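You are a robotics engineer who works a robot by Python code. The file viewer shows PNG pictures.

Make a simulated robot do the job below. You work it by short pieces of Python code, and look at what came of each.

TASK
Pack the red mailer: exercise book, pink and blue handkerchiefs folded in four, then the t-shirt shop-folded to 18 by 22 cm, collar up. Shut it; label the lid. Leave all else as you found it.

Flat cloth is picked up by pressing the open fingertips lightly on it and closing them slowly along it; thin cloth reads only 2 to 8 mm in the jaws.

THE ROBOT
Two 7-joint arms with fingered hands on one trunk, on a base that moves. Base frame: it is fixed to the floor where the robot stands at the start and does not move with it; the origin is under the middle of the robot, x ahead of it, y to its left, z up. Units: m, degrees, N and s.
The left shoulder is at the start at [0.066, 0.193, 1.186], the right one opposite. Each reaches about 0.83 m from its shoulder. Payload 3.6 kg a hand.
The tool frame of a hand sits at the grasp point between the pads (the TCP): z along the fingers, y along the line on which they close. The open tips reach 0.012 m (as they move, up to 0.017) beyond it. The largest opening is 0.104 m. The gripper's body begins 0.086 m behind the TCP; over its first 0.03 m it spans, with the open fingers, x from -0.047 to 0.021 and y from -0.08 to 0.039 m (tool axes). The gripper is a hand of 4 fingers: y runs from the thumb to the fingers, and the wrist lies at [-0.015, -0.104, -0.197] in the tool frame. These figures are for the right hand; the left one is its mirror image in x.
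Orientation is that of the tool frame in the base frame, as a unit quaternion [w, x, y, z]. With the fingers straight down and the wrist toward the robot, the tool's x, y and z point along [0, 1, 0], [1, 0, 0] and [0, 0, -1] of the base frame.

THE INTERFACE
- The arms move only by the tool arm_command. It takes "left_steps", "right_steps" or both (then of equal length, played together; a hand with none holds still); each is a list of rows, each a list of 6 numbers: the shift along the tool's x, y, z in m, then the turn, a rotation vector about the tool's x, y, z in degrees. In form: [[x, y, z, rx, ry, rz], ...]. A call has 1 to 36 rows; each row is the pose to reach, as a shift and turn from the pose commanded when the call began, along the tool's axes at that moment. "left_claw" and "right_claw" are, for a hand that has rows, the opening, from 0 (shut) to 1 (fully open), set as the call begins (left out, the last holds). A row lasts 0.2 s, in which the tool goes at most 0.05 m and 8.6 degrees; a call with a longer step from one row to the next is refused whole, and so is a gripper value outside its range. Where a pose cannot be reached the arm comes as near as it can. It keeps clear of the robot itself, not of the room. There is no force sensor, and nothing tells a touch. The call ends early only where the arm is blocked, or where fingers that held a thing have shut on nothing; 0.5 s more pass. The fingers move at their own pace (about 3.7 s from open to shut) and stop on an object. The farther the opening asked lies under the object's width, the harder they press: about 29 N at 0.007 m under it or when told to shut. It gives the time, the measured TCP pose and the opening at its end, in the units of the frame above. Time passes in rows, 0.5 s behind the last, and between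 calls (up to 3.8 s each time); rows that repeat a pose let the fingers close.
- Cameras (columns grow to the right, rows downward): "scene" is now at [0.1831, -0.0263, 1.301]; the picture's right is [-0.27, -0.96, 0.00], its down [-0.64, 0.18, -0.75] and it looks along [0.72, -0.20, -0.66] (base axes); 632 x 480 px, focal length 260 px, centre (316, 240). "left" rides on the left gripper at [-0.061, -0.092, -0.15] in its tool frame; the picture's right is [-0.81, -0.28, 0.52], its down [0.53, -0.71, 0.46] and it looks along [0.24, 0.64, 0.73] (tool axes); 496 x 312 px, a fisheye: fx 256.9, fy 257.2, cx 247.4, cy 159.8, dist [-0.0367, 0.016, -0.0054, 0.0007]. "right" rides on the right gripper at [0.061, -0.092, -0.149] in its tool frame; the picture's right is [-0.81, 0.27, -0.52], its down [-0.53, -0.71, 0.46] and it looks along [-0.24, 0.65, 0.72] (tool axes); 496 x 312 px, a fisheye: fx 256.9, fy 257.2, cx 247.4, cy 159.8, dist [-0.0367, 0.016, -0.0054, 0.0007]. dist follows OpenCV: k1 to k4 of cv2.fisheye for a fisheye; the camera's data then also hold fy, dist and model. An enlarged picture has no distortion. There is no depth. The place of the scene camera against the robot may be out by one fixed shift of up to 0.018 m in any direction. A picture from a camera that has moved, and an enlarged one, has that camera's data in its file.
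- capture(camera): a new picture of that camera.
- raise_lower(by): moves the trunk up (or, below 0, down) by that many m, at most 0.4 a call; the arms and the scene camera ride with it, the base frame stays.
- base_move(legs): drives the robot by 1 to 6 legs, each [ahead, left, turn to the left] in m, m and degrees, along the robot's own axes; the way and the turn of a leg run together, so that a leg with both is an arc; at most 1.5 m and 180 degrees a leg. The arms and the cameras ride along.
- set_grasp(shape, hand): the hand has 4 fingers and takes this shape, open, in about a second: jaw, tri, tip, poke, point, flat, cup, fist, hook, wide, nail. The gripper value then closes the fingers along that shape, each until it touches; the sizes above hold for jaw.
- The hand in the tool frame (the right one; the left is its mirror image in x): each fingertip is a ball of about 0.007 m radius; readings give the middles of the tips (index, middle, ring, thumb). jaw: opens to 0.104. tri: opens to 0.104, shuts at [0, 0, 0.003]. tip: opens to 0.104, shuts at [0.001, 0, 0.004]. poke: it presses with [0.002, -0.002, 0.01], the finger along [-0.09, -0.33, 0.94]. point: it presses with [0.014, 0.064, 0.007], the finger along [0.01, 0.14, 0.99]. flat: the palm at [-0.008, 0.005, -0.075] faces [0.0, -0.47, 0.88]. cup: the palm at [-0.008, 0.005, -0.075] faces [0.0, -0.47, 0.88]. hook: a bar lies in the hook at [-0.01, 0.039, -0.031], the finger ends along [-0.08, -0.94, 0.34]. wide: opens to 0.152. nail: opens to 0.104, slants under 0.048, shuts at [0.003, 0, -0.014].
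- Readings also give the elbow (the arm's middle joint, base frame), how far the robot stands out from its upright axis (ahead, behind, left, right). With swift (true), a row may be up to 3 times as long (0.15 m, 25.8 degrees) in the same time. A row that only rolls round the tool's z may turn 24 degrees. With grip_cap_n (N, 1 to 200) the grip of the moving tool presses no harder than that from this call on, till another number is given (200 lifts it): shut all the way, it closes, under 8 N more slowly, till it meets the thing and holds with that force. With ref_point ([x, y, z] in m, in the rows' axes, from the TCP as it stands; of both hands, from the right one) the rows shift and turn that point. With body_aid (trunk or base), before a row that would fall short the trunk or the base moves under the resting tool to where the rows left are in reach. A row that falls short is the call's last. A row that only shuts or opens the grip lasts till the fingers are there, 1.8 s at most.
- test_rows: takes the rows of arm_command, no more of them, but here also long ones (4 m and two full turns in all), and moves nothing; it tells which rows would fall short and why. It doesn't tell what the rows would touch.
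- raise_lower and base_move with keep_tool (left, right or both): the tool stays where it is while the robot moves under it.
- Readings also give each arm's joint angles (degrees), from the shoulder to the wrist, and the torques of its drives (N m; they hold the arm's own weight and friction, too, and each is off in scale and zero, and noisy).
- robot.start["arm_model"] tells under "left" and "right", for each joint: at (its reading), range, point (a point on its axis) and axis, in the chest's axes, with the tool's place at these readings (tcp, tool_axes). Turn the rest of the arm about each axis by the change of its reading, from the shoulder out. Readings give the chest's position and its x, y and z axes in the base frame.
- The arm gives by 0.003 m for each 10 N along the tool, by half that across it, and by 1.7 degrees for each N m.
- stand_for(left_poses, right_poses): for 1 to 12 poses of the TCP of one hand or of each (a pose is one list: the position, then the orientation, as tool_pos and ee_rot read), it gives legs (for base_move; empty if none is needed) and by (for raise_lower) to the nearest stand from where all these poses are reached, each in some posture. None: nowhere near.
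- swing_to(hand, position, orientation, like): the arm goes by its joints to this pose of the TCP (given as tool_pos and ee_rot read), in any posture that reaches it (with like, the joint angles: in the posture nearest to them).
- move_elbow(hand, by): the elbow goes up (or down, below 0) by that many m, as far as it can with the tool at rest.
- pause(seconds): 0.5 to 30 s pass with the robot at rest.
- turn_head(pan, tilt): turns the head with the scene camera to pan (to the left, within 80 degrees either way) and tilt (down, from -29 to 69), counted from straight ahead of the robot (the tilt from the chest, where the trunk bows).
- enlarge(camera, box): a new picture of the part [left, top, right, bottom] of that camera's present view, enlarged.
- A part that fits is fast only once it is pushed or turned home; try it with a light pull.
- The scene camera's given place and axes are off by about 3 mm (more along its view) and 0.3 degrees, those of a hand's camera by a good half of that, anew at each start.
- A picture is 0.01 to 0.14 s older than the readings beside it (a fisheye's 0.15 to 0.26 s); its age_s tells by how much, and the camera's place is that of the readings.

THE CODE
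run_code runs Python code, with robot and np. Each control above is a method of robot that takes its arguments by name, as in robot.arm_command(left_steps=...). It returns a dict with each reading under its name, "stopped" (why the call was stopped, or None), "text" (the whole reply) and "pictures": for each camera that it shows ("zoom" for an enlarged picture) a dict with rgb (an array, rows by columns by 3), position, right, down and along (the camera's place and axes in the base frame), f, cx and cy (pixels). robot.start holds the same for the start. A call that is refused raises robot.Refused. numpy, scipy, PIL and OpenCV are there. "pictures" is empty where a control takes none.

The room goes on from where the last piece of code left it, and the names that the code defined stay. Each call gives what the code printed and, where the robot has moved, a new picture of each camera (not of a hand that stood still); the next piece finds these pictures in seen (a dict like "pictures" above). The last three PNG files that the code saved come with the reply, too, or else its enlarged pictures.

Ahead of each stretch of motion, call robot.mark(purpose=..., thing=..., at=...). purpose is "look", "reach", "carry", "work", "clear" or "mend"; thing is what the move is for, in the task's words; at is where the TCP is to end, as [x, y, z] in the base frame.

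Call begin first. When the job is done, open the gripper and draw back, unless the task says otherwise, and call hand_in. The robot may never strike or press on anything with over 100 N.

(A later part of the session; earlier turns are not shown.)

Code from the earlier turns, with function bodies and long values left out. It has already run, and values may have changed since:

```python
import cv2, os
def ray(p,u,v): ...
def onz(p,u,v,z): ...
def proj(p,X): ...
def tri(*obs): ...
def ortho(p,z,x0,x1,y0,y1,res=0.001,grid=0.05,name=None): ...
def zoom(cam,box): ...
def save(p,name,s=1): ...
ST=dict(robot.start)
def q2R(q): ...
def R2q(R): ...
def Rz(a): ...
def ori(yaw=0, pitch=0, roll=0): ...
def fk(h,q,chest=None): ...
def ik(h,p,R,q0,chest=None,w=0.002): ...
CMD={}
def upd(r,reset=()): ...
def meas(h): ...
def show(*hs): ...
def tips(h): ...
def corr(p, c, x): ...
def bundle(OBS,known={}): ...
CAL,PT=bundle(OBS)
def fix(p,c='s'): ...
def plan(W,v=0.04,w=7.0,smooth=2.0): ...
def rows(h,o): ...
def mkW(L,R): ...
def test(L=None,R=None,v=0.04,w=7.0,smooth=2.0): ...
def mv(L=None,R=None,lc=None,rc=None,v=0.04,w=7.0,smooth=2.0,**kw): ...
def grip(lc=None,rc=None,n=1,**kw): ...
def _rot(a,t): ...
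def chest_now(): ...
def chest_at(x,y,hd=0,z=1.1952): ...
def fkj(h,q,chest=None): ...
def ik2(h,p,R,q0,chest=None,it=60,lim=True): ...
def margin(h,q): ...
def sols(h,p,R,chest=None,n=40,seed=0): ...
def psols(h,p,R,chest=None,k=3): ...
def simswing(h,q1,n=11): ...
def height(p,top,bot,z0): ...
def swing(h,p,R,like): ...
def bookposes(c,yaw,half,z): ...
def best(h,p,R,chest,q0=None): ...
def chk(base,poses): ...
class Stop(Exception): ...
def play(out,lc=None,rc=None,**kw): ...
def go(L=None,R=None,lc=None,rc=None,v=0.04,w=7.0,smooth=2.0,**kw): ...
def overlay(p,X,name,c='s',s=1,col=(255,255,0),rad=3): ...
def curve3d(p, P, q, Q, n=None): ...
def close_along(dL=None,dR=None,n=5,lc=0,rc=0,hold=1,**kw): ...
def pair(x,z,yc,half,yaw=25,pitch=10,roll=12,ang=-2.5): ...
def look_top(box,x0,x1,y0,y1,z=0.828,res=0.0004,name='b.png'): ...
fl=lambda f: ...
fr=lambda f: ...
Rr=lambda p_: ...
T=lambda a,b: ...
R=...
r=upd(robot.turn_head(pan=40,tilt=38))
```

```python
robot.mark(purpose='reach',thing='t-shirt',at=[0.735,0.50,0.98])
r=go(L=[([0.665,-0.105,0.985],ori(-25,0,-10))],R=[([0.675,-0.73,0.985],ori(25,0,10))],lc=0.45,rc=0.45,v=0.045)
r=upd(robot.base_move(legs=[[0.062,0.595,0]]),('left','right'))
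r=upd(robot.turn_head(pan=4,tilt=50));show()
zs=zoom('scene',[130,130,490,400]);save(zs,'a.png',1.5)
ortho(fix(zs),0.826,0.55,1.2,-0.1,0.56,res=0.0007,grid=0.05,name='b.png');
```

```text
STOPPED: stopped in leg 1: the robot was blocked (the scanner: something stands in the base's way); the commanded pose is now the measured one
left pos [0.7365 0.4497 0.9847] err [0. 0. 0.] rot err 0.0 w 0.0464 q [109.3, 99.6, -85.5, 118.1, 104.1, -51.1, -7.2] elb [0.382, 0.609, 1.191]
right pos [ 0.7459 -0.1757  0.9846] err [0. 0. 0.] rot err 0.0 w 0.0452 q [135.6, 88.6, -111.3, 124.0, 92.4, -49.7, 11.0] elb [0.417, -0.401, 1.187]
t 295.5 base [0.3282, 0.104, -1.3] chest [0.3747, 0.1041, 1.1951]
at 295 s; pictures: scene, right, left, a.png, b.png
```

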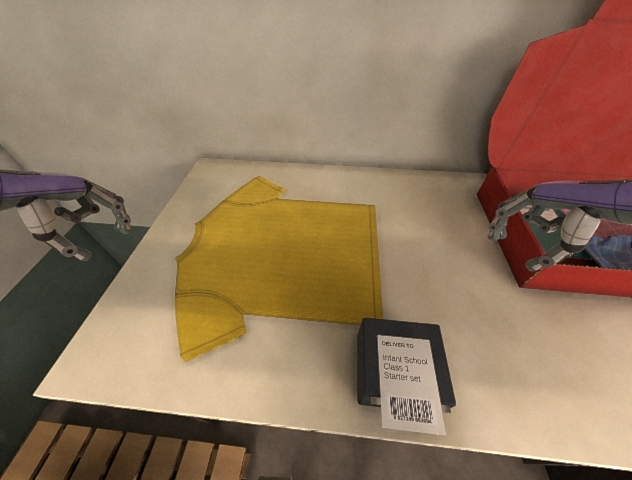

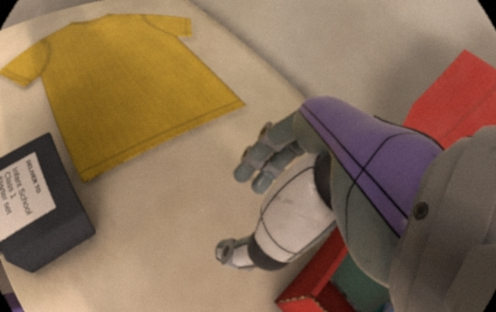

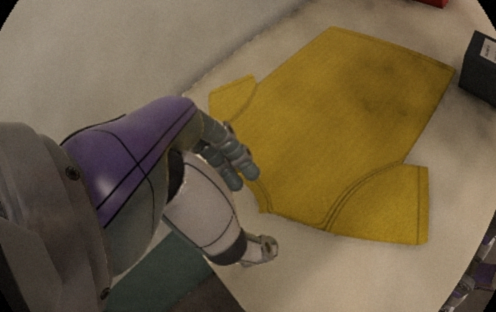

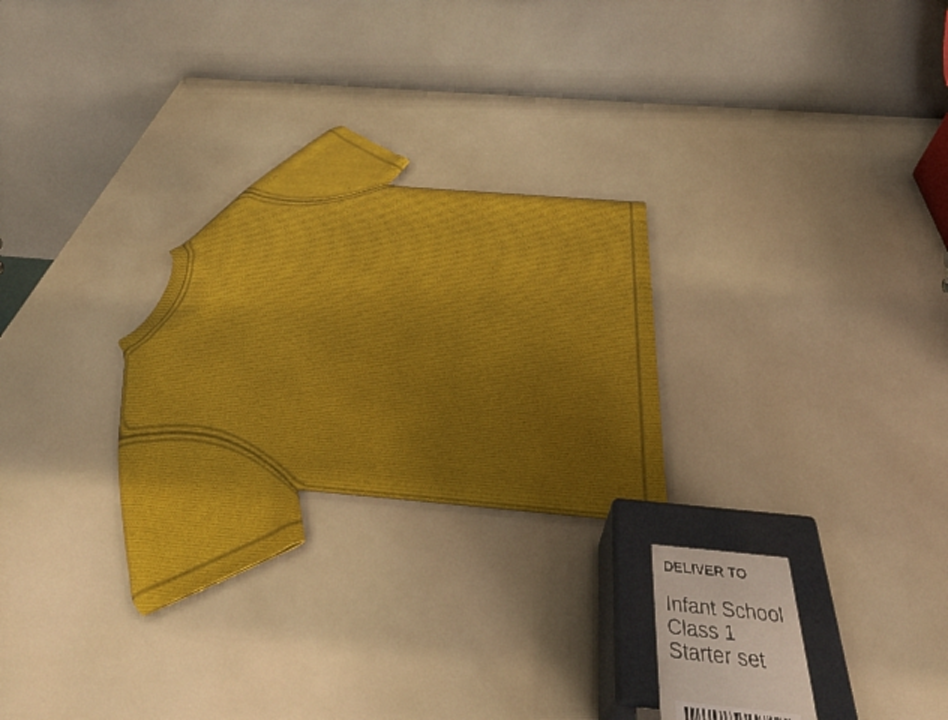

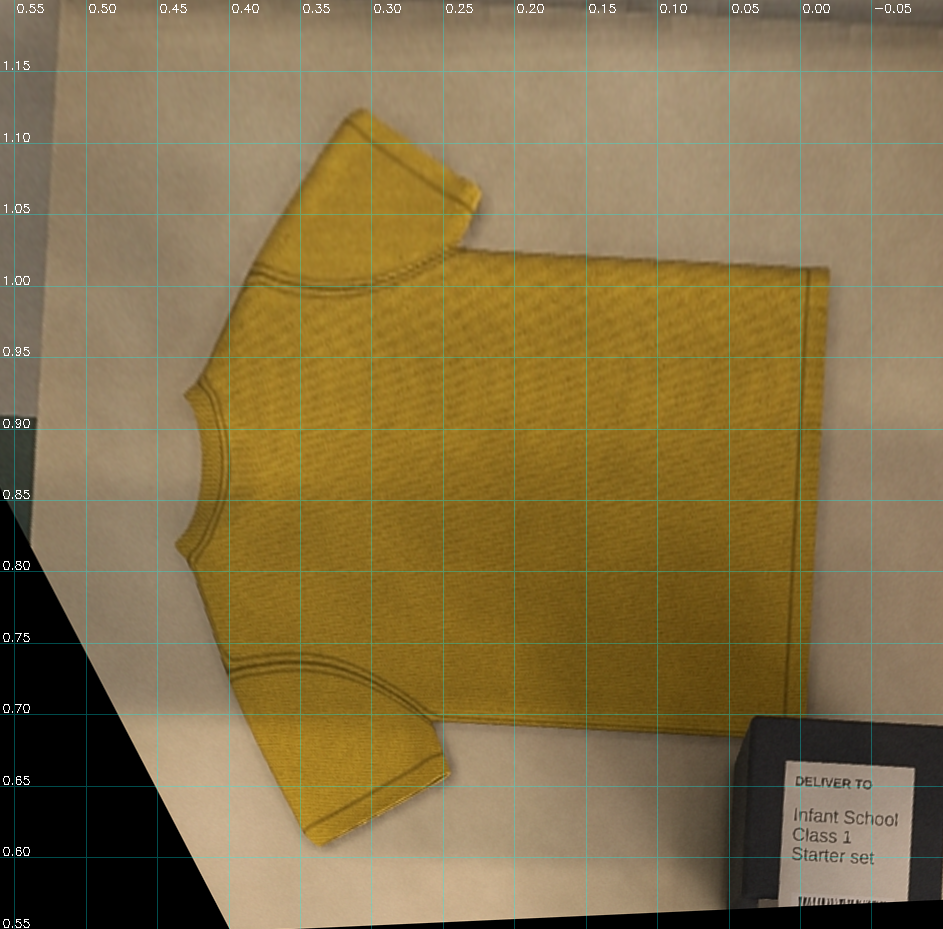

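```python
SS=dict(seen);zsS=zs
zl=zoom('left',[330,130,440,260]);zr=zoom('right',[55,130,145,200]);zr2_=zoom('right',[190,70,260,130])
p=fix(zsS)
SP={k:onz(p,a/1.5,b/1.5,0.825) for k,(a,b) in {'hemF':(647,203),'pitF':(390,185),'cuffF_lo':(410,162),'cuffF_hi':(340,125),'hpsF':(170,250),'hpsN':(119,343),'cuffN_hi':(140,614),'cuffN_lo':(305,541),'pitN':(300,490),'seamN':(598,515),'shN':(119,440),'shF':(245,194)}.items()}
for k in SP:print(k,SP[k])
```

```text
hemF [ 1.0114 -0.0229  0.825 ]
pitF [1.027 0.238 0.825]
cuffF_lo [1.0648 0.2219 0.825 ]
cuffF_hi [1.1262 0.3083 0.825 ]
hpsF [0.9255 0.4316 0.825 ]
hpsN [0.8172 0.4367 0.825 ]
cuffN_hi [0.6084 0.3391 0.825 ]
cuffN_lo [0.6593 0.2446 0.825 ]
pitN [0.6954 0.2562 0.825 ]
seamN [0.6865 0.0445 0.825 ]
shN [0.7285 0.4011 0.825 ]
shF [1.0066 0.3829 0.825 ]
at 295 s; pictures: 398_zoom.png, 399_zoom.png, 400_zoom.png
```

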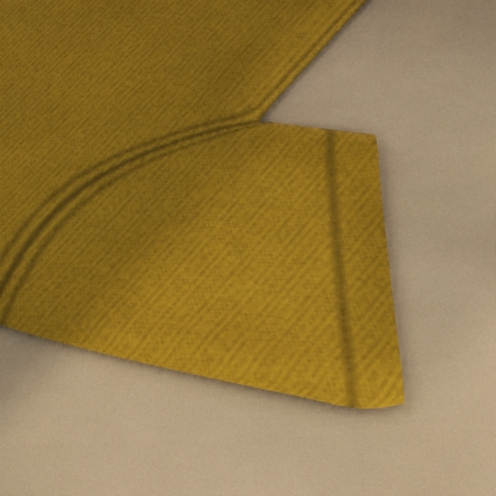

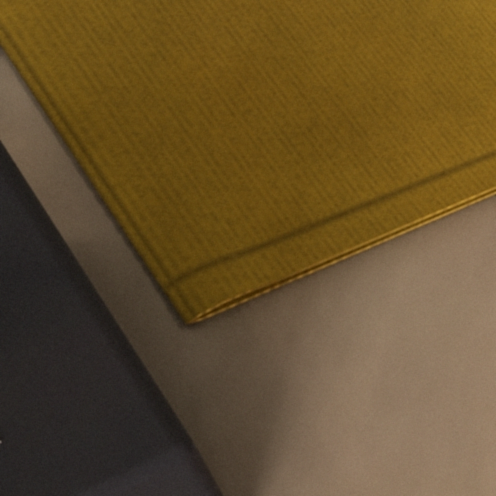

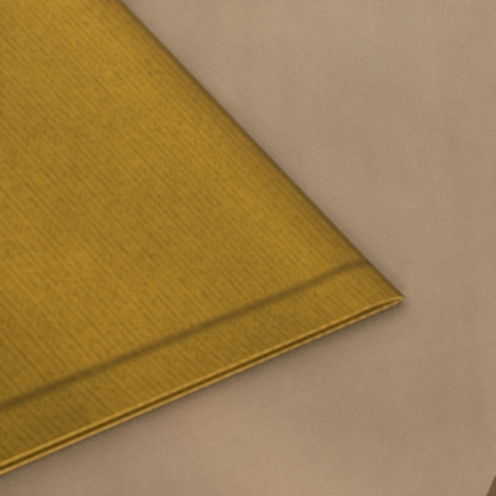

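```python
print(SP)
print(CAL)
show()
r=robot.capture(camera='scene')
save(r['pictures']['scene'],'s.png',2)
```

```text
{'hemF': array([ 1.0114, -0.0229,  0.825 ]), 'pitF': array([1.027, 0.238, 0.825]), 'cuffF_lo': array([1.0648, 0.2219, 0.825 ]), 'cuffF_hi': array([1.1262, 0.3083, 0.825 ]), 'hpsF': array([0.9255, 0.4316, 0.825 ]), 'hpsN': array([0.8172, 0.4367, 0.825 ]), 'cuffN_hi': array([0.6084, 0.3391, 0.825 ]), 'cuffN_lo': array([0.6593, 0.2446, 0.825 ]), 'pitN': array([0.6954, 0.2562, 0.825 ]), 'seamN': array([0.6865, 0.0445, 0.825 ]), 'shN': array([0.7285, 0.4011, 0.825 ]), 'shF': array([1.0066, 0.3829, 0.825 ])}
[-0.0111  0.0043  0.001   0.0041 -0.0002 -0.0004 -0.0004  0.0004 -0.0009  0.0003  0.0003 -0.0005  0.0002 -0.0001  0.0016 -0.0004  0.0006 -0.0004]
left pos [0.7365 0.4497 0.9847] err [0. 0. 0.] rot err 0.0 w 0.0464 q [109.3, 99.6, -85.5, 118.1, 104.1, -51.1, -7.2] elb [0.382, 0.609, 1.191]
right pos [ 0.7459 -0.1757  0.9846] err [0. 0. 0.] rot err 0.0 w 0.0452 q [135.6, 88.6, -111.3, 124.0, 92.4, -49.7, 11.0] elb [0.417, -0.401, 1.187]
t 295.5 base [0.3282, 0.104, -1.3] chest [0.3747, 0.1041, 1.1951]
at 295 s; pictures: s.png
```

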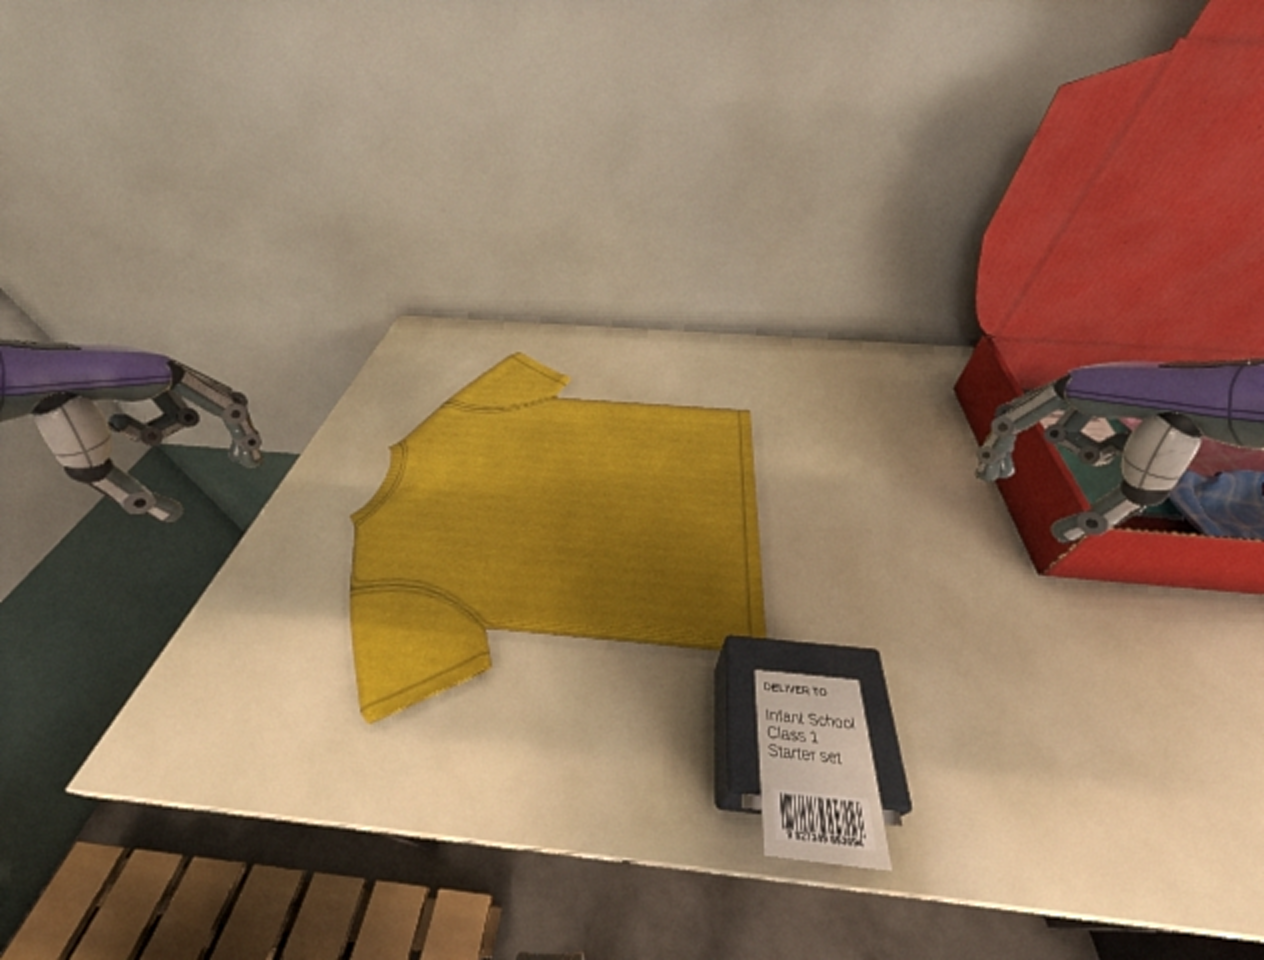

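```python
zs=look_top([160,160,400,370],0.56,1.16,-0.08,0.50,z=0.825,res=0.0006,name='b.png')
for nm,p,c,px in [('pitN',zl,'l',(261,121)),('cuffN_lo',zl,'l',(376,134)),('cuffN_hi',zl,'l',(404,404)),('hemN',zr,'r',(190,323)),('hemF',zr2_,'r',(405,298))]:
    print(nm,onz(fix(p,c),*px,0.825),SP.get(nm))
pl=robot.capture(camera='left')['pictures']['left'];pr=robot.capture(camera='right')['pictures']['right']
save(pl,'l.png',2);save(pr,'r.png',2)
```

```text
pitN [0.696  0.2578 0.825 ] [0.6954 0.2562 0.825 ]
cuffN_lo [0.6603 0.242  0.825 ] [0.6593 0.2446 0.825 ]
cuffN_hi [0.6087 0.337  0.825 ] [0.6084 0.3391 0.825 ]
hemN [ 0.6817 -0.0053  0.825 ] None
hemF [ 1.0116 -0.0238  0.825 ] [ 1.0114 -0.0229  0.825 ]
at 295 s; pictures: b.png, l.png, r.png
```

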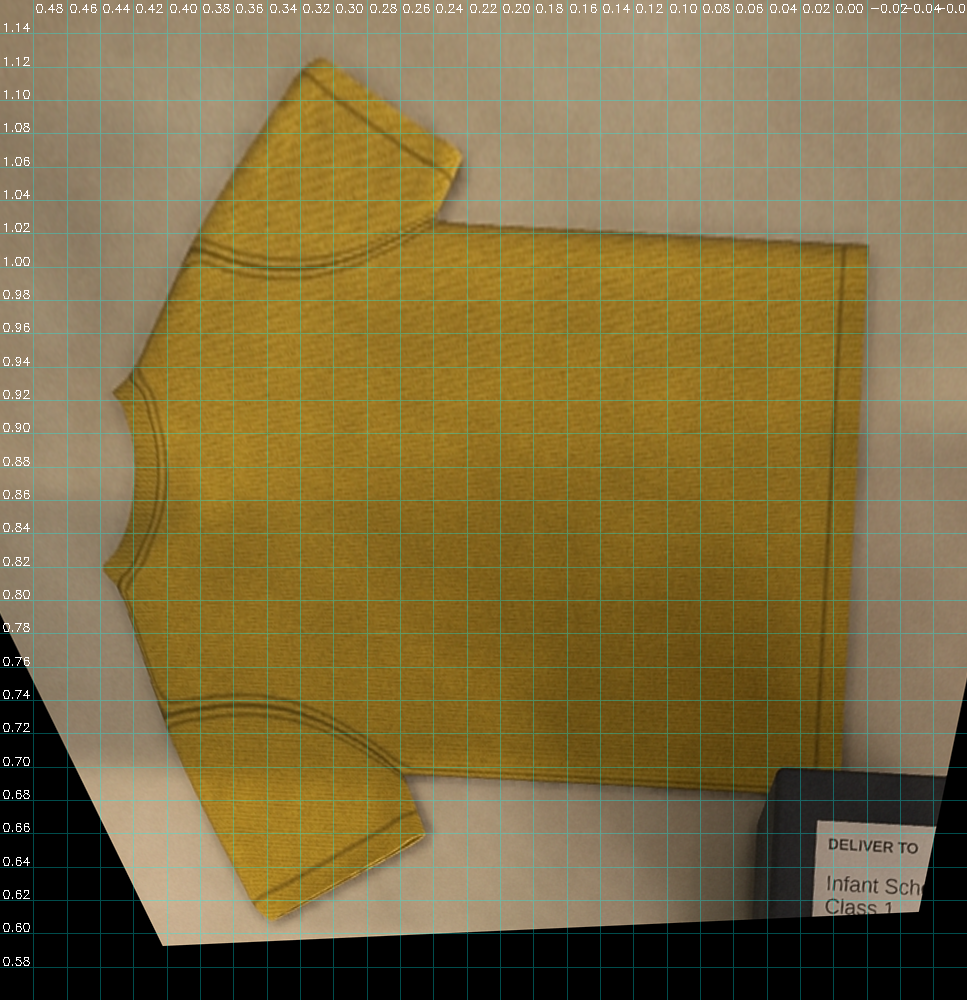

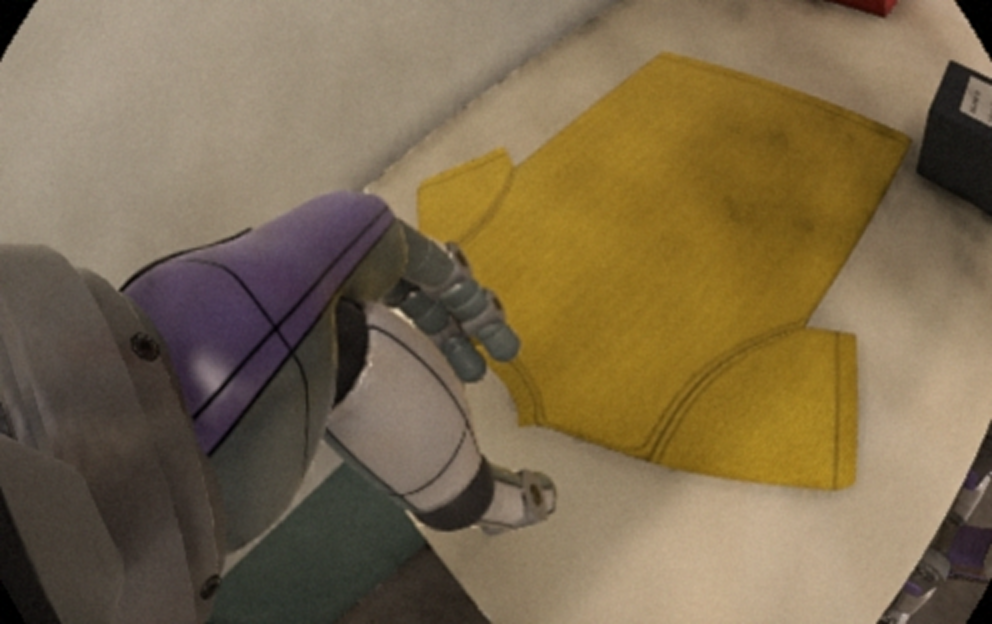

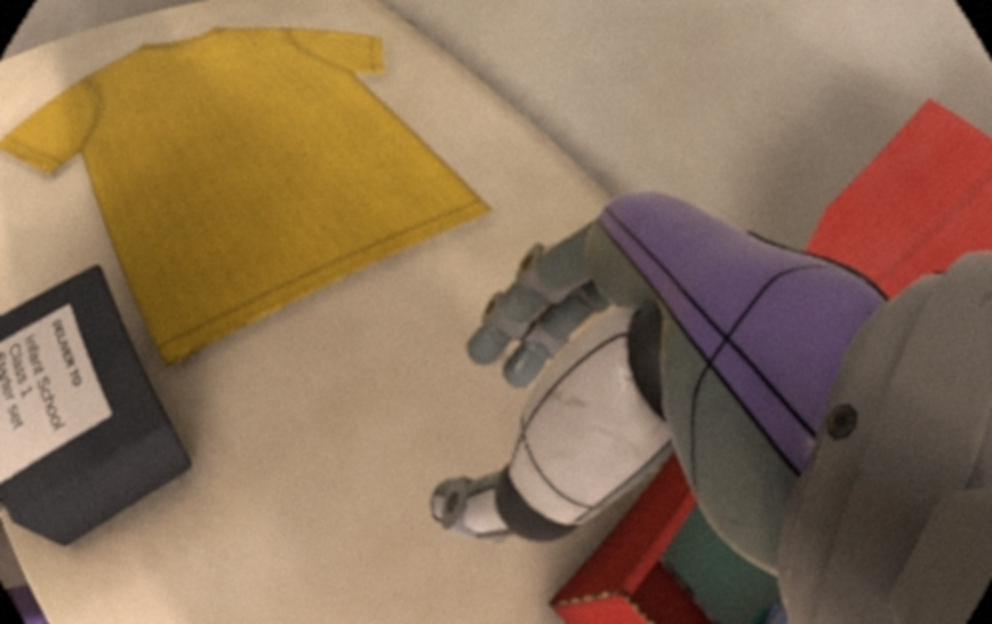

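```python
O=np.array([0.8467,-0.0146,0]);ang=-3.1
U=Rz(ang)[:,0];V=Rz(ang)[:,1]
def S(u,v,z): return O+U*u+V*v+np.array([0,0,z])
def uv(p): d=np.array(p)[...,:3]-O; return np.stack([d@U,d@V],-1)
for k,p in SP.items(): print(k,uv(p))
print(np.array(ST['left_fingertips']),np.array(ST['right_fingertips']))
for yaw in(0,-10,-25):
    print('yaw',yaw);chk(None,[('left',np.array([0.645,0.328,0.832]),ori(yaw,0,0)),('left',np.array([0.675,0.32,0.832]),ori(yaw,0,0)),('left',np.array([0.74,0.32,0.93]),ori(yaw,-15,0))])
for pit in(0,-20,-35,-50):
    print('pitch',pit);chk(None,[('left',S(0.01,0.32,0.85),ori(0,pit,0)),('right',S(-0.03,0.08,0.85),ori(0,pit,0))])
for pit in(0,10,20,30):
    print('pitch',pit);chk(None,[('right',S(-0.16,0.14,0.835),ori(0,pit,0)),('right',S(-0.15,0.085,0.835),ori(0,pit,0))])
print({k:v for k,v in robot.start.items() if k not in('pictures','text','arm_model')}.keys())
print([ (j['range']) for j in robot.start['arm_model']['left']['joints']] if 'joints' in robot.start['arm_model']['left'] else robot.start['arm_model']['left'])
```

```text
hemF [0.165  0.0006]
pitF [0.1664 0.2619]
cuffF_lo [0.205 0.248]
cuffF_hi [0.2616 0.3376]
hpsF [0.0546 0.4498]
hpsN [-0.0539  0.4491]
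cuffN_hi [-0.2571  0.3403]
cuffN_lo [-0.2012  0.2487]
pitN [-0.1658  0.2622]
seamN [-0.1631  0.0504]
shN [-0.1405  0.4087]
shF [0.1382 0.4056]
[[-0.0092  0.0293  0.0042]
 [ 0.0077  0.031   0.0046]
 [ 0.025  -0.007  -0.0551]
 [ 0.0002 -0.0315  0.0021]] [[ 0.0089  0.0293  0.0038]
 [-0.0088  0.0299  0.0038]
 [-0.0253 -0.0076 -0.0543]
 [-0.0006 -0.0308  0.0032]]
yaw 0
   left [0.64 0.33 0.83] None
   left [0.68 0.32 0.83] None
   left [0.74 0.32 0.93] ('m12', array([ 61.,  59., -34., 132.,  55., -98.,  54.]))
yaw -10
   left [0.64 0.33 0.83] None
   left [0.68 0.32 0.83] ('m0', array([ 17.,  71., -26., 144.,  19., -63.,  58.]))
   left [0.74 0.32 0.93] ('m13', array([ 62.,  61., -34., 131.,  59., -93.,  44.]))
yaw -25
   left [0.64 0.33 0.83] None
   left [0.68 0.32 0.83] ('m4', array([ 40.,  83., -52., 140.,  25., -45.,  52.]))
   left [0.74 0.32 0.93] ('m15', array([ 63.,  63., -35., 129.,  65., -87.,  28.]))
pitch 0
   left [0.87 0.3  0.85] ('m35', array([ 68.,  50., -53., 109.,  33., -71.,  52.]))
   right [0.82 0.07 0.85] ('m30', array([ 87.,  30., -83., 112.,  27., -85.,  80.]))
pitch -20
   left [0.87 0.3  0.85] ('m43', array([ 96.,  47., -81.,  91.,  64., -72.,  48.]))
   right [0.82 0.07 0.85] ('m30', array([ 94.,  26., -81.,  97.,  54., -85.,  69.]))
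pitch -35
   left [0.87 0.3  0.85] ('m34', array([100.,  39., -83.,  73.,  77., -81.,  36.]))
   right [0.82 0.07 0.85] ('m27', array([ 97.,  20., -81.,  81.,  70., -88.,  58.]))
pitch -50
   left [0.87 0.3  0.85] ('m24', array([102.,  25., -86.,  45.,  87., -91.,  21.]))
   right [0.82 0.07 0.85] ('m22', array([ 99.,  12., -83.,  59.,  83., -93.,  45.]))
pitch 0
   right [0.69 0.13 0.84] ('m9', array([  77.,   19.,  -89.,  125.,   15., -106.,   92.]))
   right [0.7  0.08 0.84] ('m13', array([  77.,   30.,  -88.,  131.,   15., -101.,   90.]))
pitch 10
   right [0.69 0.13 0.84] ('m12', array([  49.,   15.,  -72.,  127.,  -19., -103.,   65.]))
   right [0.7  0.08 0.84] ('m11', array([ 45.,  25., -65., 133., -16., -98.,  63.]))
pitch 20
   right [0.69 0.13 0.84] ('m17', array([ 40.,  15., -72., 127., -36., -95.,  63.]))
   right [0.7  0.08 0.84] ('m11', array([ 46.,  28., -74., 133., -29., -94.,  70.]))
pitch 30
   right [0.69 0.13 0.84] ('m20', array([ 41.,  18., -80., 124., -48., -92.,  71.]))
   right [0.7  0.08 0.84] ('m13', array([ 25.,  24., -62., 131., -49., -76.,  63.]))
dict_keys(['stopped', 'time_s', 'left_tool_pos', 'left_ee_rot', 'left_width', 'left_shape', 'left_fingertips', 'left_joint angles', 'left_joint torques', 'left_elbow', 'right_tool_pos', 'right_ee_rot', 'right_width', 'right_shape', 'right_fingertips', 'right_joint angles', 'right_joint torques', 'right_elbow', 'trunk travel left (down, up)', 'robot x, y, heading', 'stands out', 'chest position', 'chest axes', 'head pan, tilt'])
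{'at': [112.23, 13.93, -77.07, 110.05, -127.94, 103.5, -93.21], 'range': [[-66.0, 170.0], [-23.0, 147.0], [-147.0, 147.0], [2.0, 144.0], [-164.0, 164.0], [-115.0, 115.0], [-172.0, 172.0]], 'point': [[0.02, 0.1246, 0.0], [0.02, 0.1926, 0.0], [0.1041, 0.2151, 0.0344], [0.3042, 0.2401, 0.1232], [0.3132, 0.1478, 0.1502], [0.2772, -0.0424, 0.18], [0.3265, -0.0424, 0.1556]], 'axis': [[0.0, -1.0, 0.0], [-0.3784, 0.0, 0.9257], [-0.8984, -0.2407, -0.3673], [0.4186, -0.2172, -0.8818], [0.1835, 0.9712, -0.1521], [0.4441, 0.0561, 0.8942], [-0.8956, -0.0015, 0.4449]], 'slides': [False, False, False, False, False, False, False], 'tcp': [0.4589, -0.0571, 0.0504], 'tool_axes': [[-0.0015, 1.0, 0.0005], [0.8943, 0.0011, 0.4475], [0.4475, 0.0011, -0.8943]]}
at 295 s; pictures: none, as the robot has not moved
```

```python
print(ST['trunk travel left (down, up)'],ST['stands out'])
for yaw,roll in[(-25,-10),(-25,-20),(-40,0),(-40,-10),(-55,0),(-70,0),(-10,-15)]:
    print('yaw',yaw,roll);chk(None,[('left',np.array([0.645,0.328,0.832]),ori(yaw,0,roll)),('left',np.array([0.675,0.32,0.832]),ori(yaw,0,roll))])
for b in[(0.28,0.104,-1.3),(0.25,0.104,-1.3)]:
    print(b);chk(b,[('left',np.array([0.645,0.328,0.832]),ori(-10,0,0)),('right',S(-0.15,0.085,0.835),ori(0,20,0)),('left',S(0.01,0.32,0.85),ori(0,-35,0)),('right',S(-0.03,0.08,0.85),ori(0,-35,0))])
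```

```text
[-0.419, 0.118] [0.5, 0.26, 0.57, 0.57]
yaw -25 -10
   left [0.64 0.33 0.83] ('m5', array([  6.,  96., -26., 139.,  21., -25.,  66.]))
   left [0.68 0.32 0.83] ('m9', array([  8.,  82., -17., 135.,  44., -35.,  39.]))
yaw -25 -20
   left [0.64 0.33 0.83] ('m12', array([ 11.,  97., -31., 132.,  46., -11.,  47.]))
   left [0.68 0.32 0.83] ('m15', array([  4.,  84., -14., 129.,  67., -25.,  23.]))
yaw -40 0
   left [0.64 0.33 0.83] ('m4', array([ 39.,  91., -55., 140.,  33., -30.,  35.]))
   left [0.68 0.32 0.83] ('m8', array([ 44.,  85., -53., 136.,  42., -35.,  27.]))
yaw -40 -10
   left [0.64 0.33 0.83] ('m10', array([  6.,  94., -21., 134.,  61., -20.,  17.]))
   left [0.68 0.32 0.83] ('m14', array([ 17.,  81., -22., 130.,  69., -35.,   5.]))
yaw -55 0
   left [0.64 0.33 0.83] ('m9', array([ 11.,  91., -24., 135.,  63., -26.,  -3.]))
   left [0.68 0.32 0.83] ('m13', array([ 87.,  85., -96., 131.,  67., -29.,  -4.]))
yaw -70 0
   left [0.64 0.33 0.83] ('m14', array([ 18.,  86., -24., 130.,  88., -36., -38.]))
   left [0.68 0.32 0.83] ('m18', array([ 54.,  82., -56., 126.,  88., -39., -37.]))
yaw -10 -15
   left [0.64 0.33 0.83] ('m3', array([-32.,  78.,  17., 141.,  27., -36.,  62.]))
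   left [0.68 0.32 0.83] ('m6', array([ -3.,  79.,  -8., 138.,  31., -38.,  61.]))
(0.28, 0.104, -1.3)
   left [0.64 0.33 0.83] ('m3', array([ 19.,  72., -26., 141.,  22., -61.,  57.]))
   right [0.7  0.08 0.84] ('m16', array([ 41.,  24., -61., 128., -26., -86.,  61.]))
   left [0.87 0.3  0.85] ('m35', array([102.,  30., -83.,  54.,  79., -80.,  26.]))
   right [0.82 0.07 0.85] ('m30', array([ 99.,  14., -82.,  66.,  71., -85.,  49.]))
(0.25, 0.104, -1.3)
   left [0.64 0.33 0.83] ('m8', array([ 27.,  68., -29., 136.,  27., -62.,  51.]))
   right [0.7  0.08 0.84] ('m21', array([ 44.,  23., -59., 123., -23., -84.,  61.]))
   left [0.87 0.3  0.85] ('m33', array([103.,  20., -83.,  35.,  81., -79.,  16.]))
   right [0.82 0.07 0.85] ('m32', array([101.,   9., -82.,  53.,  73., -83.,  42.]))
at 295 s; pictures: none, as the robot has not moved
```

```python
robot.mark(purpose='reach',thing='t-shirt',at=[1.08,0.308,0.85])
r=robot.base_move(legs=[[0.065,0,0]]);upd(r,('left','right'));show()
if not r['stopped']:
    pL=np.array([1.079,0.308,0.850]);RL=ori(-10,0.7,0)
    pR=S(0.13,0.07,0.93);RR=ori(8,-10,0)
    r=go(L=[(pL+[-0.03,0.01,0.05],RL),(pL,RL)],R=[(pR+[-0.02,-0.04,0.015],RR),(pR,RR)],lc=0.52,rc=0.5,v=[0.045,0.025])
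    show();print(tips('left'))
```

```text
left pos [0.8017 0.4482 0.9849] err [0. 0. 0.] rot err 0.0 w 0.0464 q [109.3, 99.6, -85.5, 118.1, 104.1, -51.1, -7.2] elb [0.448, 0.608, 1.191]
right pos [ 0.8112 -0.1772  0.9848] err [0. 0. 0.] rot err 0.0 w 0.0452 q [135.6, 88.6, -111.3, 123.9, 92.4, -49.7, 11.0] elb [0.483, -0.402, 1.187]
t 297.0 base [0.3899, 0.1056, -1.3] chest [0.4399, 0.1025, 1.1951]
left pos [1.0802 0.3088 0.8496] err [ 0.0012  0.0008 -0.0004] rot err 0.3 w 0.0526 q [101.6, 38.0, -90.2, 66.0, 64.3, -42.2, 30.0] elb [0.722, 0.457, 1.116]
right pos [0.9815 0.0483 0.9299] err [ 0.0012  0.     -0.0001] rot err 0.2 w 0.0513 q [124.8, 23.8, -109.9, 86.2, 74.8, -58.7, 60.5] elb [0.747, -0.198, 1.217]
t 299.6 base [0.3902, 0.1056, -1.3] chest [0.4409, 0.1026, 1.1942]
[[1.1121 0.2938 0.8455]
 [1.1152 0.31   0.8461]
 [1.0771 0.3345 0.9047]
 [1.0453 0.3149 0.847 ]]
at 300 s; pictures: scene, right, left
```

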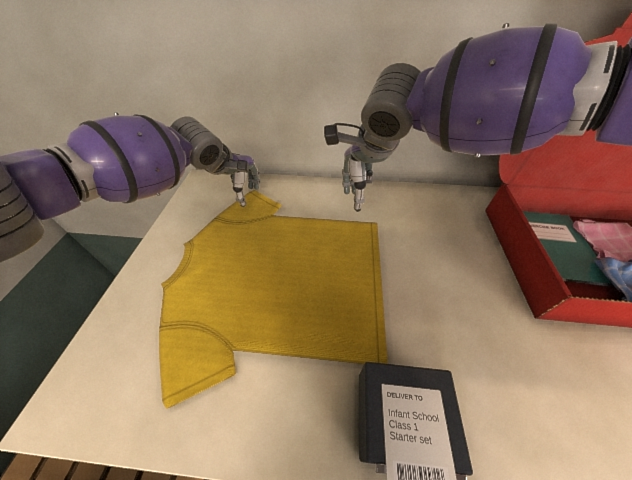

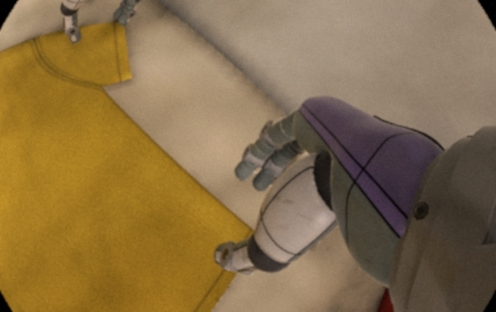

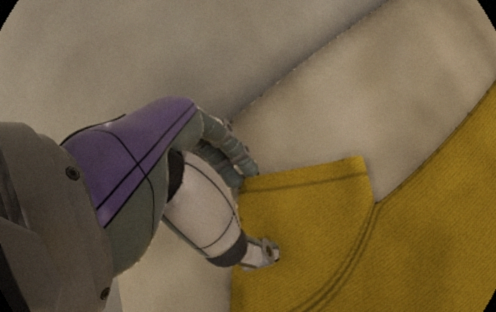

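```python
robot.mark(purpose='reach',thing='t-shirt sleeve',at=[1.077,0.307,0.832])
r=go(L=[(np.array([1.0765,0.3065,0.8322]),ori(-10,1.8,0))],v=0.008);show('left');print(tips('left'))
```

```text
left pos [1.0774 0.3067 0.8342] err [0.0009 0.0002 0.002 ] rot err 0.4 w 0.0526 q [99.6, 37.9, -90.1, 66.2, 61.6, -40.1, 32.0] elb [0.72, 0.457, 1.108]
t 300.9 base [0.3902, 0.1056, -1.3] chest [0.4405, 0.1024, 1.1943]
[[1.1094 0.2918 0.8307]
 [1.1125 0.308  0.8312]
 [1.0734 0.3326 0.8892]
 [1.0431 0.3138 0.8301]]
at 301 s; pictures: scene, left
```

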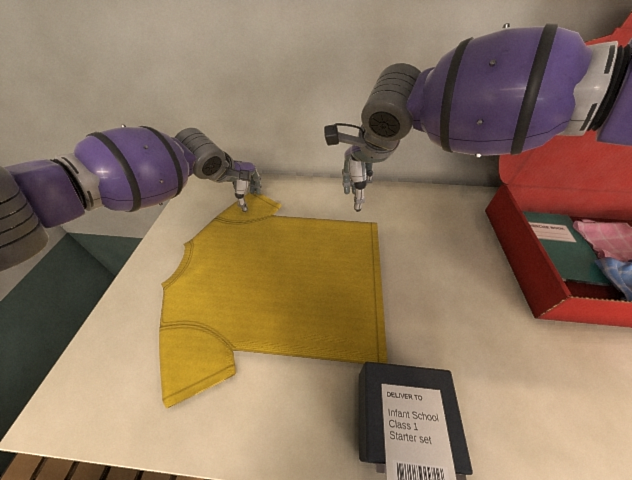

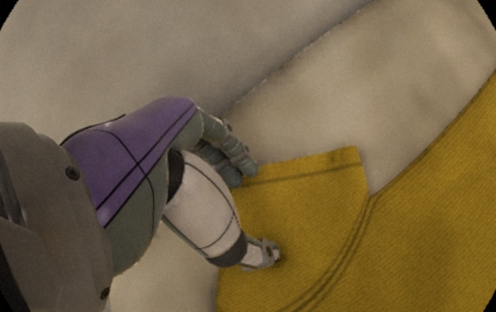

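```python
robot.mark(purpose='work',thing='t-shirt sleeve',at=[1.052,0.311,0.832])
d=-Rz(-10)[:,0]*0.025
r=close_along(dL=d,n=10,hold=1);show('left');print(tips('left'))
z=zoom('left',[190,130,350,290]);save(z,'z.png')
```

```text
left pos [1.0539 0.3108 0.835 ] err [ 0.002  -0.      0.0028] rot err 0.1 w 0.0 q [98.7, 42.8, -89.9, 75.0, 56.6, -41.3, 37.8] elb [0.705, 0.479, 1.108]
t 303.6 base [0.3902, 0.1056, -1.3] chest [0.4404, 0.1023, 1.1942]
[[1.0556 0.3018 0.8305]
 [1.0584 0.3179 0.8303]
 [1.0503 0.3362 0.8897]
 [1.0435 0.3143 0.8314]]
at 304 s; pictures: scene, left, z.png
```

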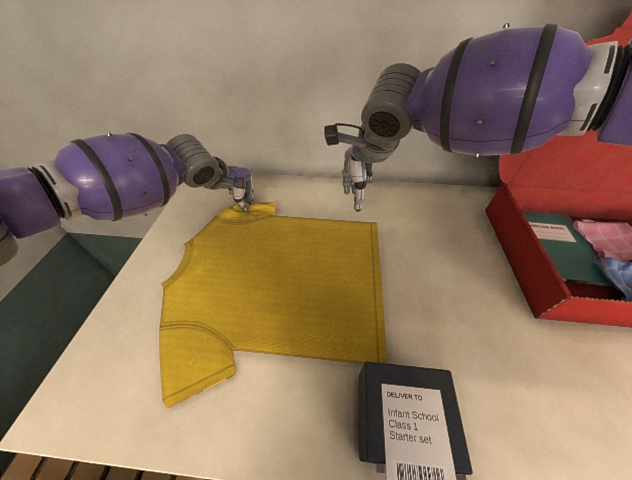

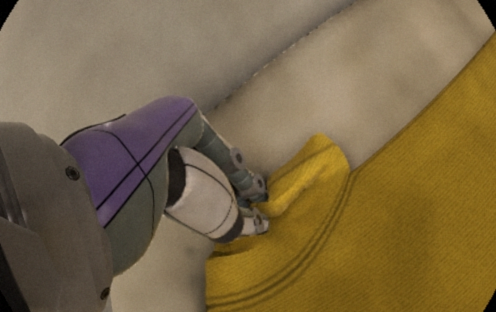

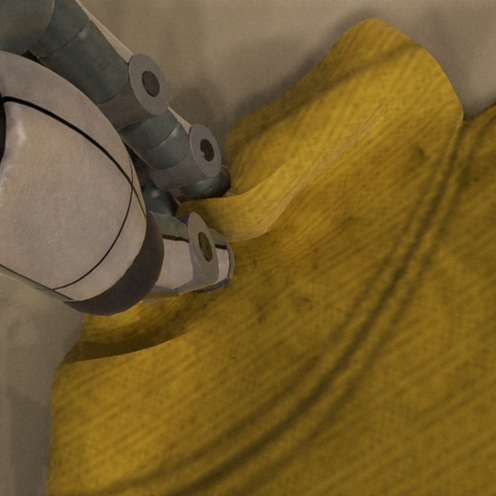

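```python
robot.mark(purpose='work',thing='t-shirt far side',at=list(S(0.115,0.335,0.918)))
print(uv(CMD['left'][0]))
r=go(L=[(S(0.18,0.336,0.865),ori(-9,2,0)),(S(0.15,0.335,0.90),ori(-7,3,0)),(S(0.115,0.335,0.918),ori(-5,5,0))],v=0.018);show('left')
```

```text
[0.1873 0.3361]
left pos [0.9805 0.3139 0.9171] err [ 0.0009  0.0002 -0.0009] rot err 0.3 w 0.0 q [102.4, 57.7, -86.6, 105.8, 45.9, -56.6, 57.1] elb [0.655, 0.538, 1.141]
t 306.2 base [0.3902, 0.1056, -1.3] chest [0.4406, 0.1025, 1.1954]
at 306 s; pictures: scene, left
```

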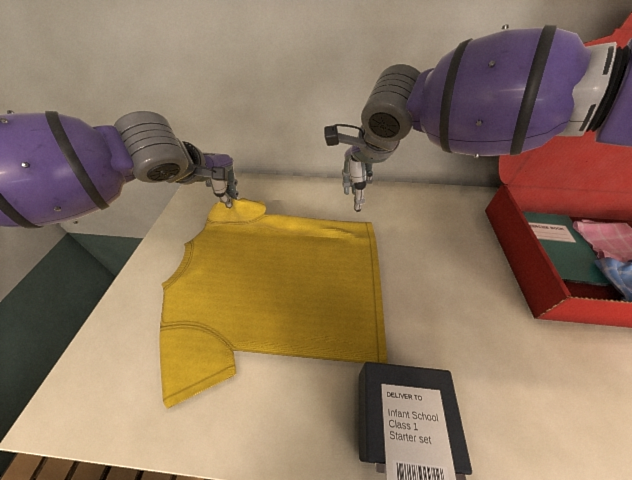

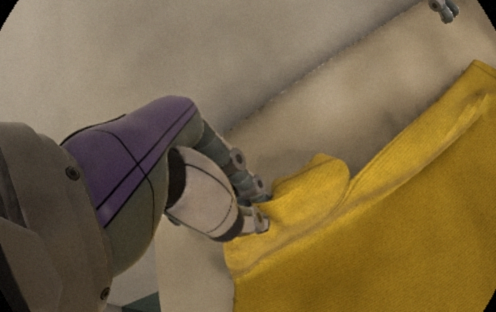

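```python
zs=zoom('scene',[180,140,400,300]);save(zs,'a.png',1.5)
pr=robot.capture(camera='right')['pictures']['right'];save(pr,'r.png',2)
pl=robot.capture(camera='left')['pictures']['left'];save(pl,'l.png',2)
```

```text
at 307 s; pictures: a.png, r.png, l.png
```

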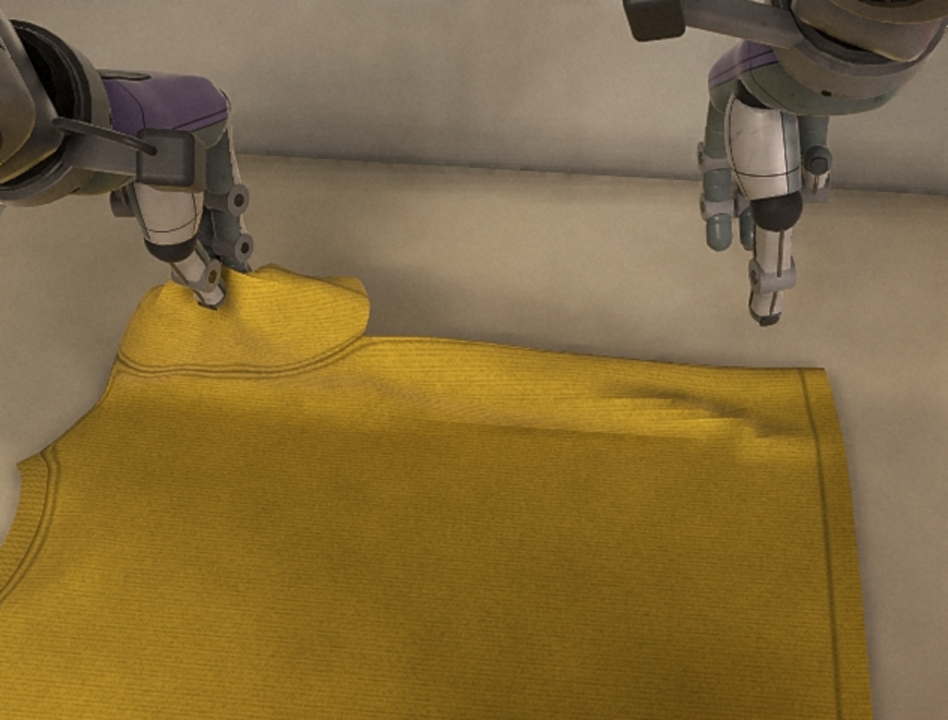

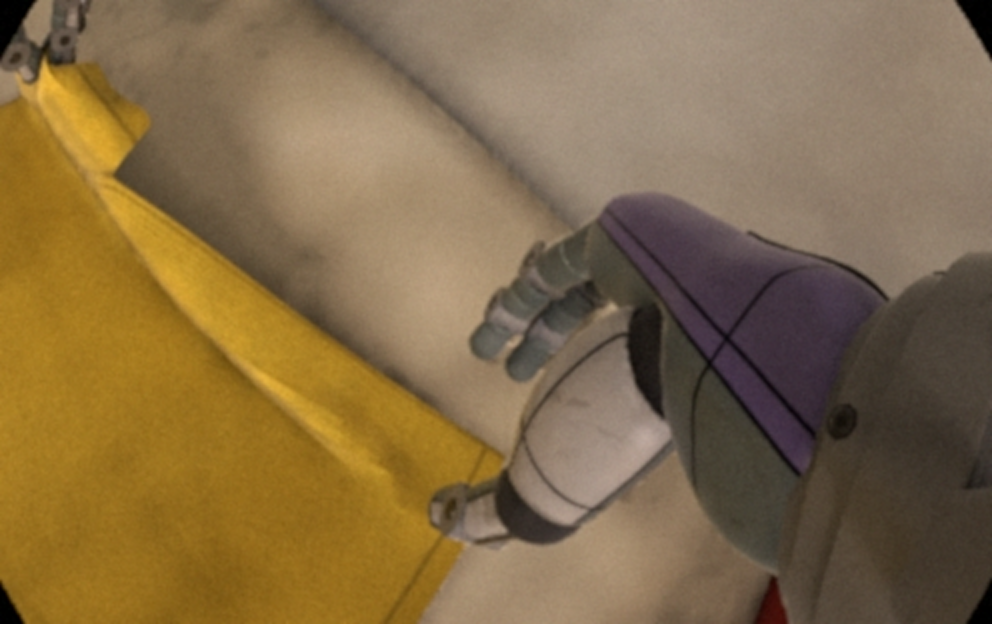

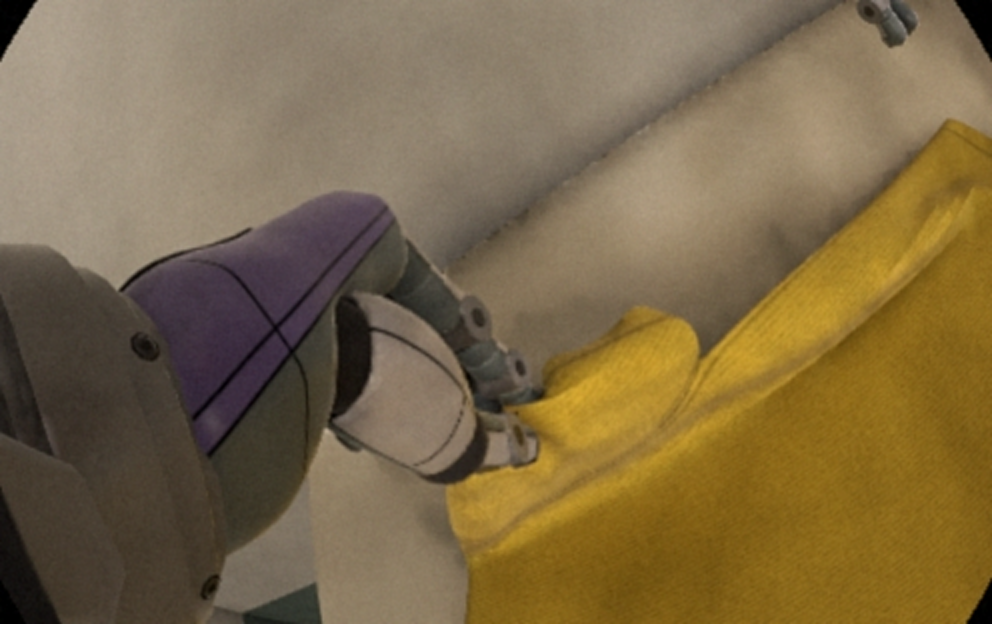

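```python
zr=zoom('right',[30,60,280,260]);save(zr,'zr.png',2)
def ymask(p):
    hsv=cv2.cvtColor(np.ascontiguousarray(p['rgb']),cv2.COLOR_RGB2HSV)
    m=((hsv[...,0]>15)&(hsv[...,0]<35)&(hsv[...,1]>170)&(hsv[...,2]>50)).astype(np.uint8)
    m=cv2.morphologyEx(m,cv2.MORPH_OPEN,np.ones((3,3),np.uint8));return cv2.morphologyEx(m,cv2.MORPH_CLOSE,np.ones((3,3),np.uint8))
def topedge(p,cols):
    m=ymask(p);return [(c,int(np.argmax(m[:,c]))-0.5) for c in cols if m[:,c].any()]
e1=topedge(zs,range(250,550,20));e2=topedge(zr,range(90,440,10))
print(e1);print(e2)
```

```text
[(250, 223.5), (270, 225.5), (290, 226.5), (310, 227.5), (330, 229.5), (350, 232.5), (370, 234.5), (390, 237.5), (410, 239.5), (430, 241.5), (450, 242.5), (470, 244.5), (490, 245.5), (510, 245.5), (530, 245.5)]
[(90, 32.5), (100, 40.5), (110, 45.5), (120, 51.5), (130, 57.5), (140, 67.5), (150, 144.5), (160, 150.5), (170, 155.5), (180, 161.5), (190, 166.5), (200, 173.5), (210, 179.5), (220, 185.5), (230, 191.5), (240, 198.5), (250, 204.5), (260, 210.5), (270, 217.5), (280, 224.5), (290, 231.5), (300, 237.5), (310, 245.5), (320, 251.5), (330, 259.5), (340, 263.5), (350, 270.5), (360, 277.5), (370, 283.5), (380, 290.5), (390, 296.5), (400, 303.5), (410, 310.5), (420, 317.5), (430, 325.5)]
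at 307 s; pictures: zr.png
```

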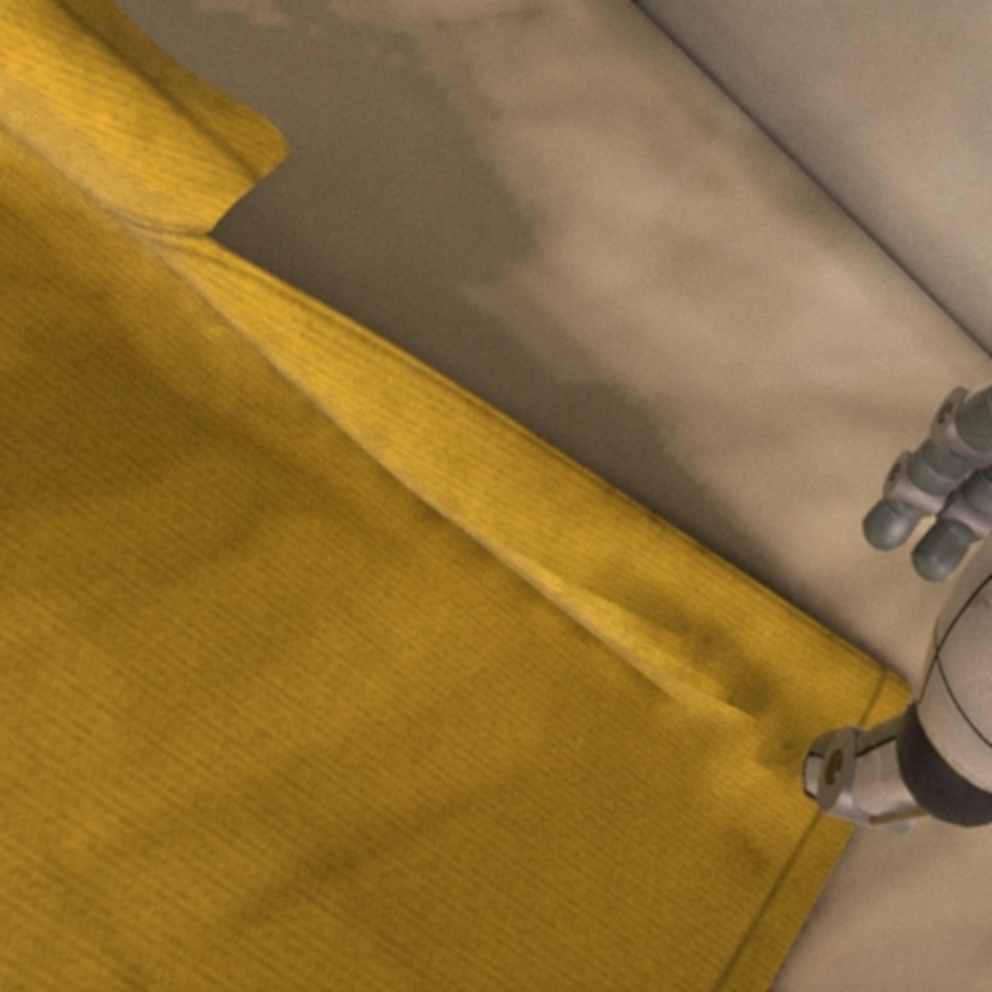

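```python
def c3(p,P,q,Q):
    Q=np.array(Q,float);t=np.linspace(0,len(Q)-1,150);D=np.stack([np.interp(t,range(len(Q)),Q[:,i]) for i in(0,1)],1);out=[]
    for u,v in P:
        X,e=min([tri((p,u,v),(q,a,b)) for a,b in D],key=lambda x:x[1][0]);out.append(X);print((u,v),X,'uv',uv(X),e[0])
    return np.array(out)
E=c3(fix(zs),e1,fix(zr,'r'),[(108,117),(130,131)]+[e for e in e2 if e[0]>=150]+[(455,345)])
print(tri((fix(zs),243,225),(fix(zr,'r'),106,117)), tri((fix(zs),551,246),(fix(zr,'r'),458,347)))
```

```text
(250, 223.5) [0.9736 0.2382 0.8816] uv [0.1131 0.2593] 0.0003
(270, 225.5) [0.9754 0.2235 0.8788] uv [0.1156 0.2447] 0.0002
(290, 226.5) [0.9801 0.2088 0.8736] uv [0.1212 0.2303] 0.0001
(310, 227.5) [0.9835 0.1934 0.8698] uv [0.1253 0.2151] 0.0
(330, 229.5) [0.9868 0.178  0.865 ] uv [0.1295 0.1999] 0.0
(350, 232.5) [0.9914 0.1623 0.8576] uv [0.1349 0.1844] 0.0003
(370, 234.5) [0.993  0.1467 0.8548] uv [0.1373 0.169 ] 0.0004
(390, 237.5) [0.9962 0.1301 0.8487] uv [0.1414 0.1525] 0.0001
(410, 239.5) [0.9988 0.1135 0.8444] uv [0.145  0.1361] 0.0001
(430, 241.5) [1.0035 0.0966 0.838 ] uv [0.1506 0.1196] 0.0001
(450, 242.5) [1.0063 0.0797 0.8348] uv [0.1542 0.1028] 0.0003
(470, 244.5) [1.0098 0.062  0.8295] uv [0.1587 0.0853] 0.0001
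(490, 245.5) [1.0117 0.0449 0.8271] uv [0.1615 0.0683] 0.0004
(510, 245.5) [1.0124 0.0277 0.827 ] uv [0.1632 0.0512] 0.0005
(530, 245.5) [1.0119 0.0108 0.8283] uv [0.1636 0.0343] 0.0005
(array([0.9715, 0.2438, 0.8827]), [0.0007, 0.0007]) (array([ 1.0112, -0.0078,  0.8298]), [0.0005, 0.0005])
at 307 s; pictures: none, as the robot has not moved
```

```python
def fpose(F,R,claw,side=1):
    # TCP pose that puts the fingertips (side=1) or thumb tip (side=-1) at F
    return (np.array(F)-R@np.array([0,side*(0.052*claw+0.007),0.004 if side>0 else 0.003]),R)
RR=ori(3,-17,0)
robot.mark(purpose='reach',thing='t-shirt side seam',at=list(fpose(S(0.127,0.143,0.831),RR,0.47)[0]))
r=go(R=[fpose(S(0.175,0.13,0.885),RR,0.72),fpose(S(0.170,0.146,0.85),RR,0.72),fpose(S(0.163,0.146,0.832),RR,0.72)],rc=0.72,v=[0.025,0.018,0.012])
print(uv(tips('right')),tips('right')[:,2])
p=fpose(S(0.127,0.143,0.8315),RR,0.47)[0]
r=close_along(dR=p-CMD['right'][0],n=5,rc=0.47,hold=0);show('right');print(uv(tips('right')),tips('right')[:,2])
z=zoom('right',[170,110,350,290]);save(z,'z.png',1.5)
```

```text
[[0.1634 0.1547]
 [0.1652 0.1374]
 [0.134  0.1174]
 [0.0788 0.1369]] [0.8325 0.8315 0.9027 0.8587]
right pos [0.9535 0.1195 0.8445] err [ 0.0011 -0.0003 -0.    ] rot err 0.4 w 0.0478 q [116.0, 9.6, -113.0, 75.2, 75.1, -58.8, 69.3] elb [0.765, -0.123, 1.171]
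t 310.8 base [0.3902, 0.1056, -1.3] chest [0.4407, 0.1025, 1.1951]
[[0.1261 0.1518]
 [0.1284 0.1338]
 [0.1102 0.1157]
 [0.0686 0.1361]] [0.8315 0.8324 0.9004 0.8503]
at 311 s; pictures: scene, right, z.png
```

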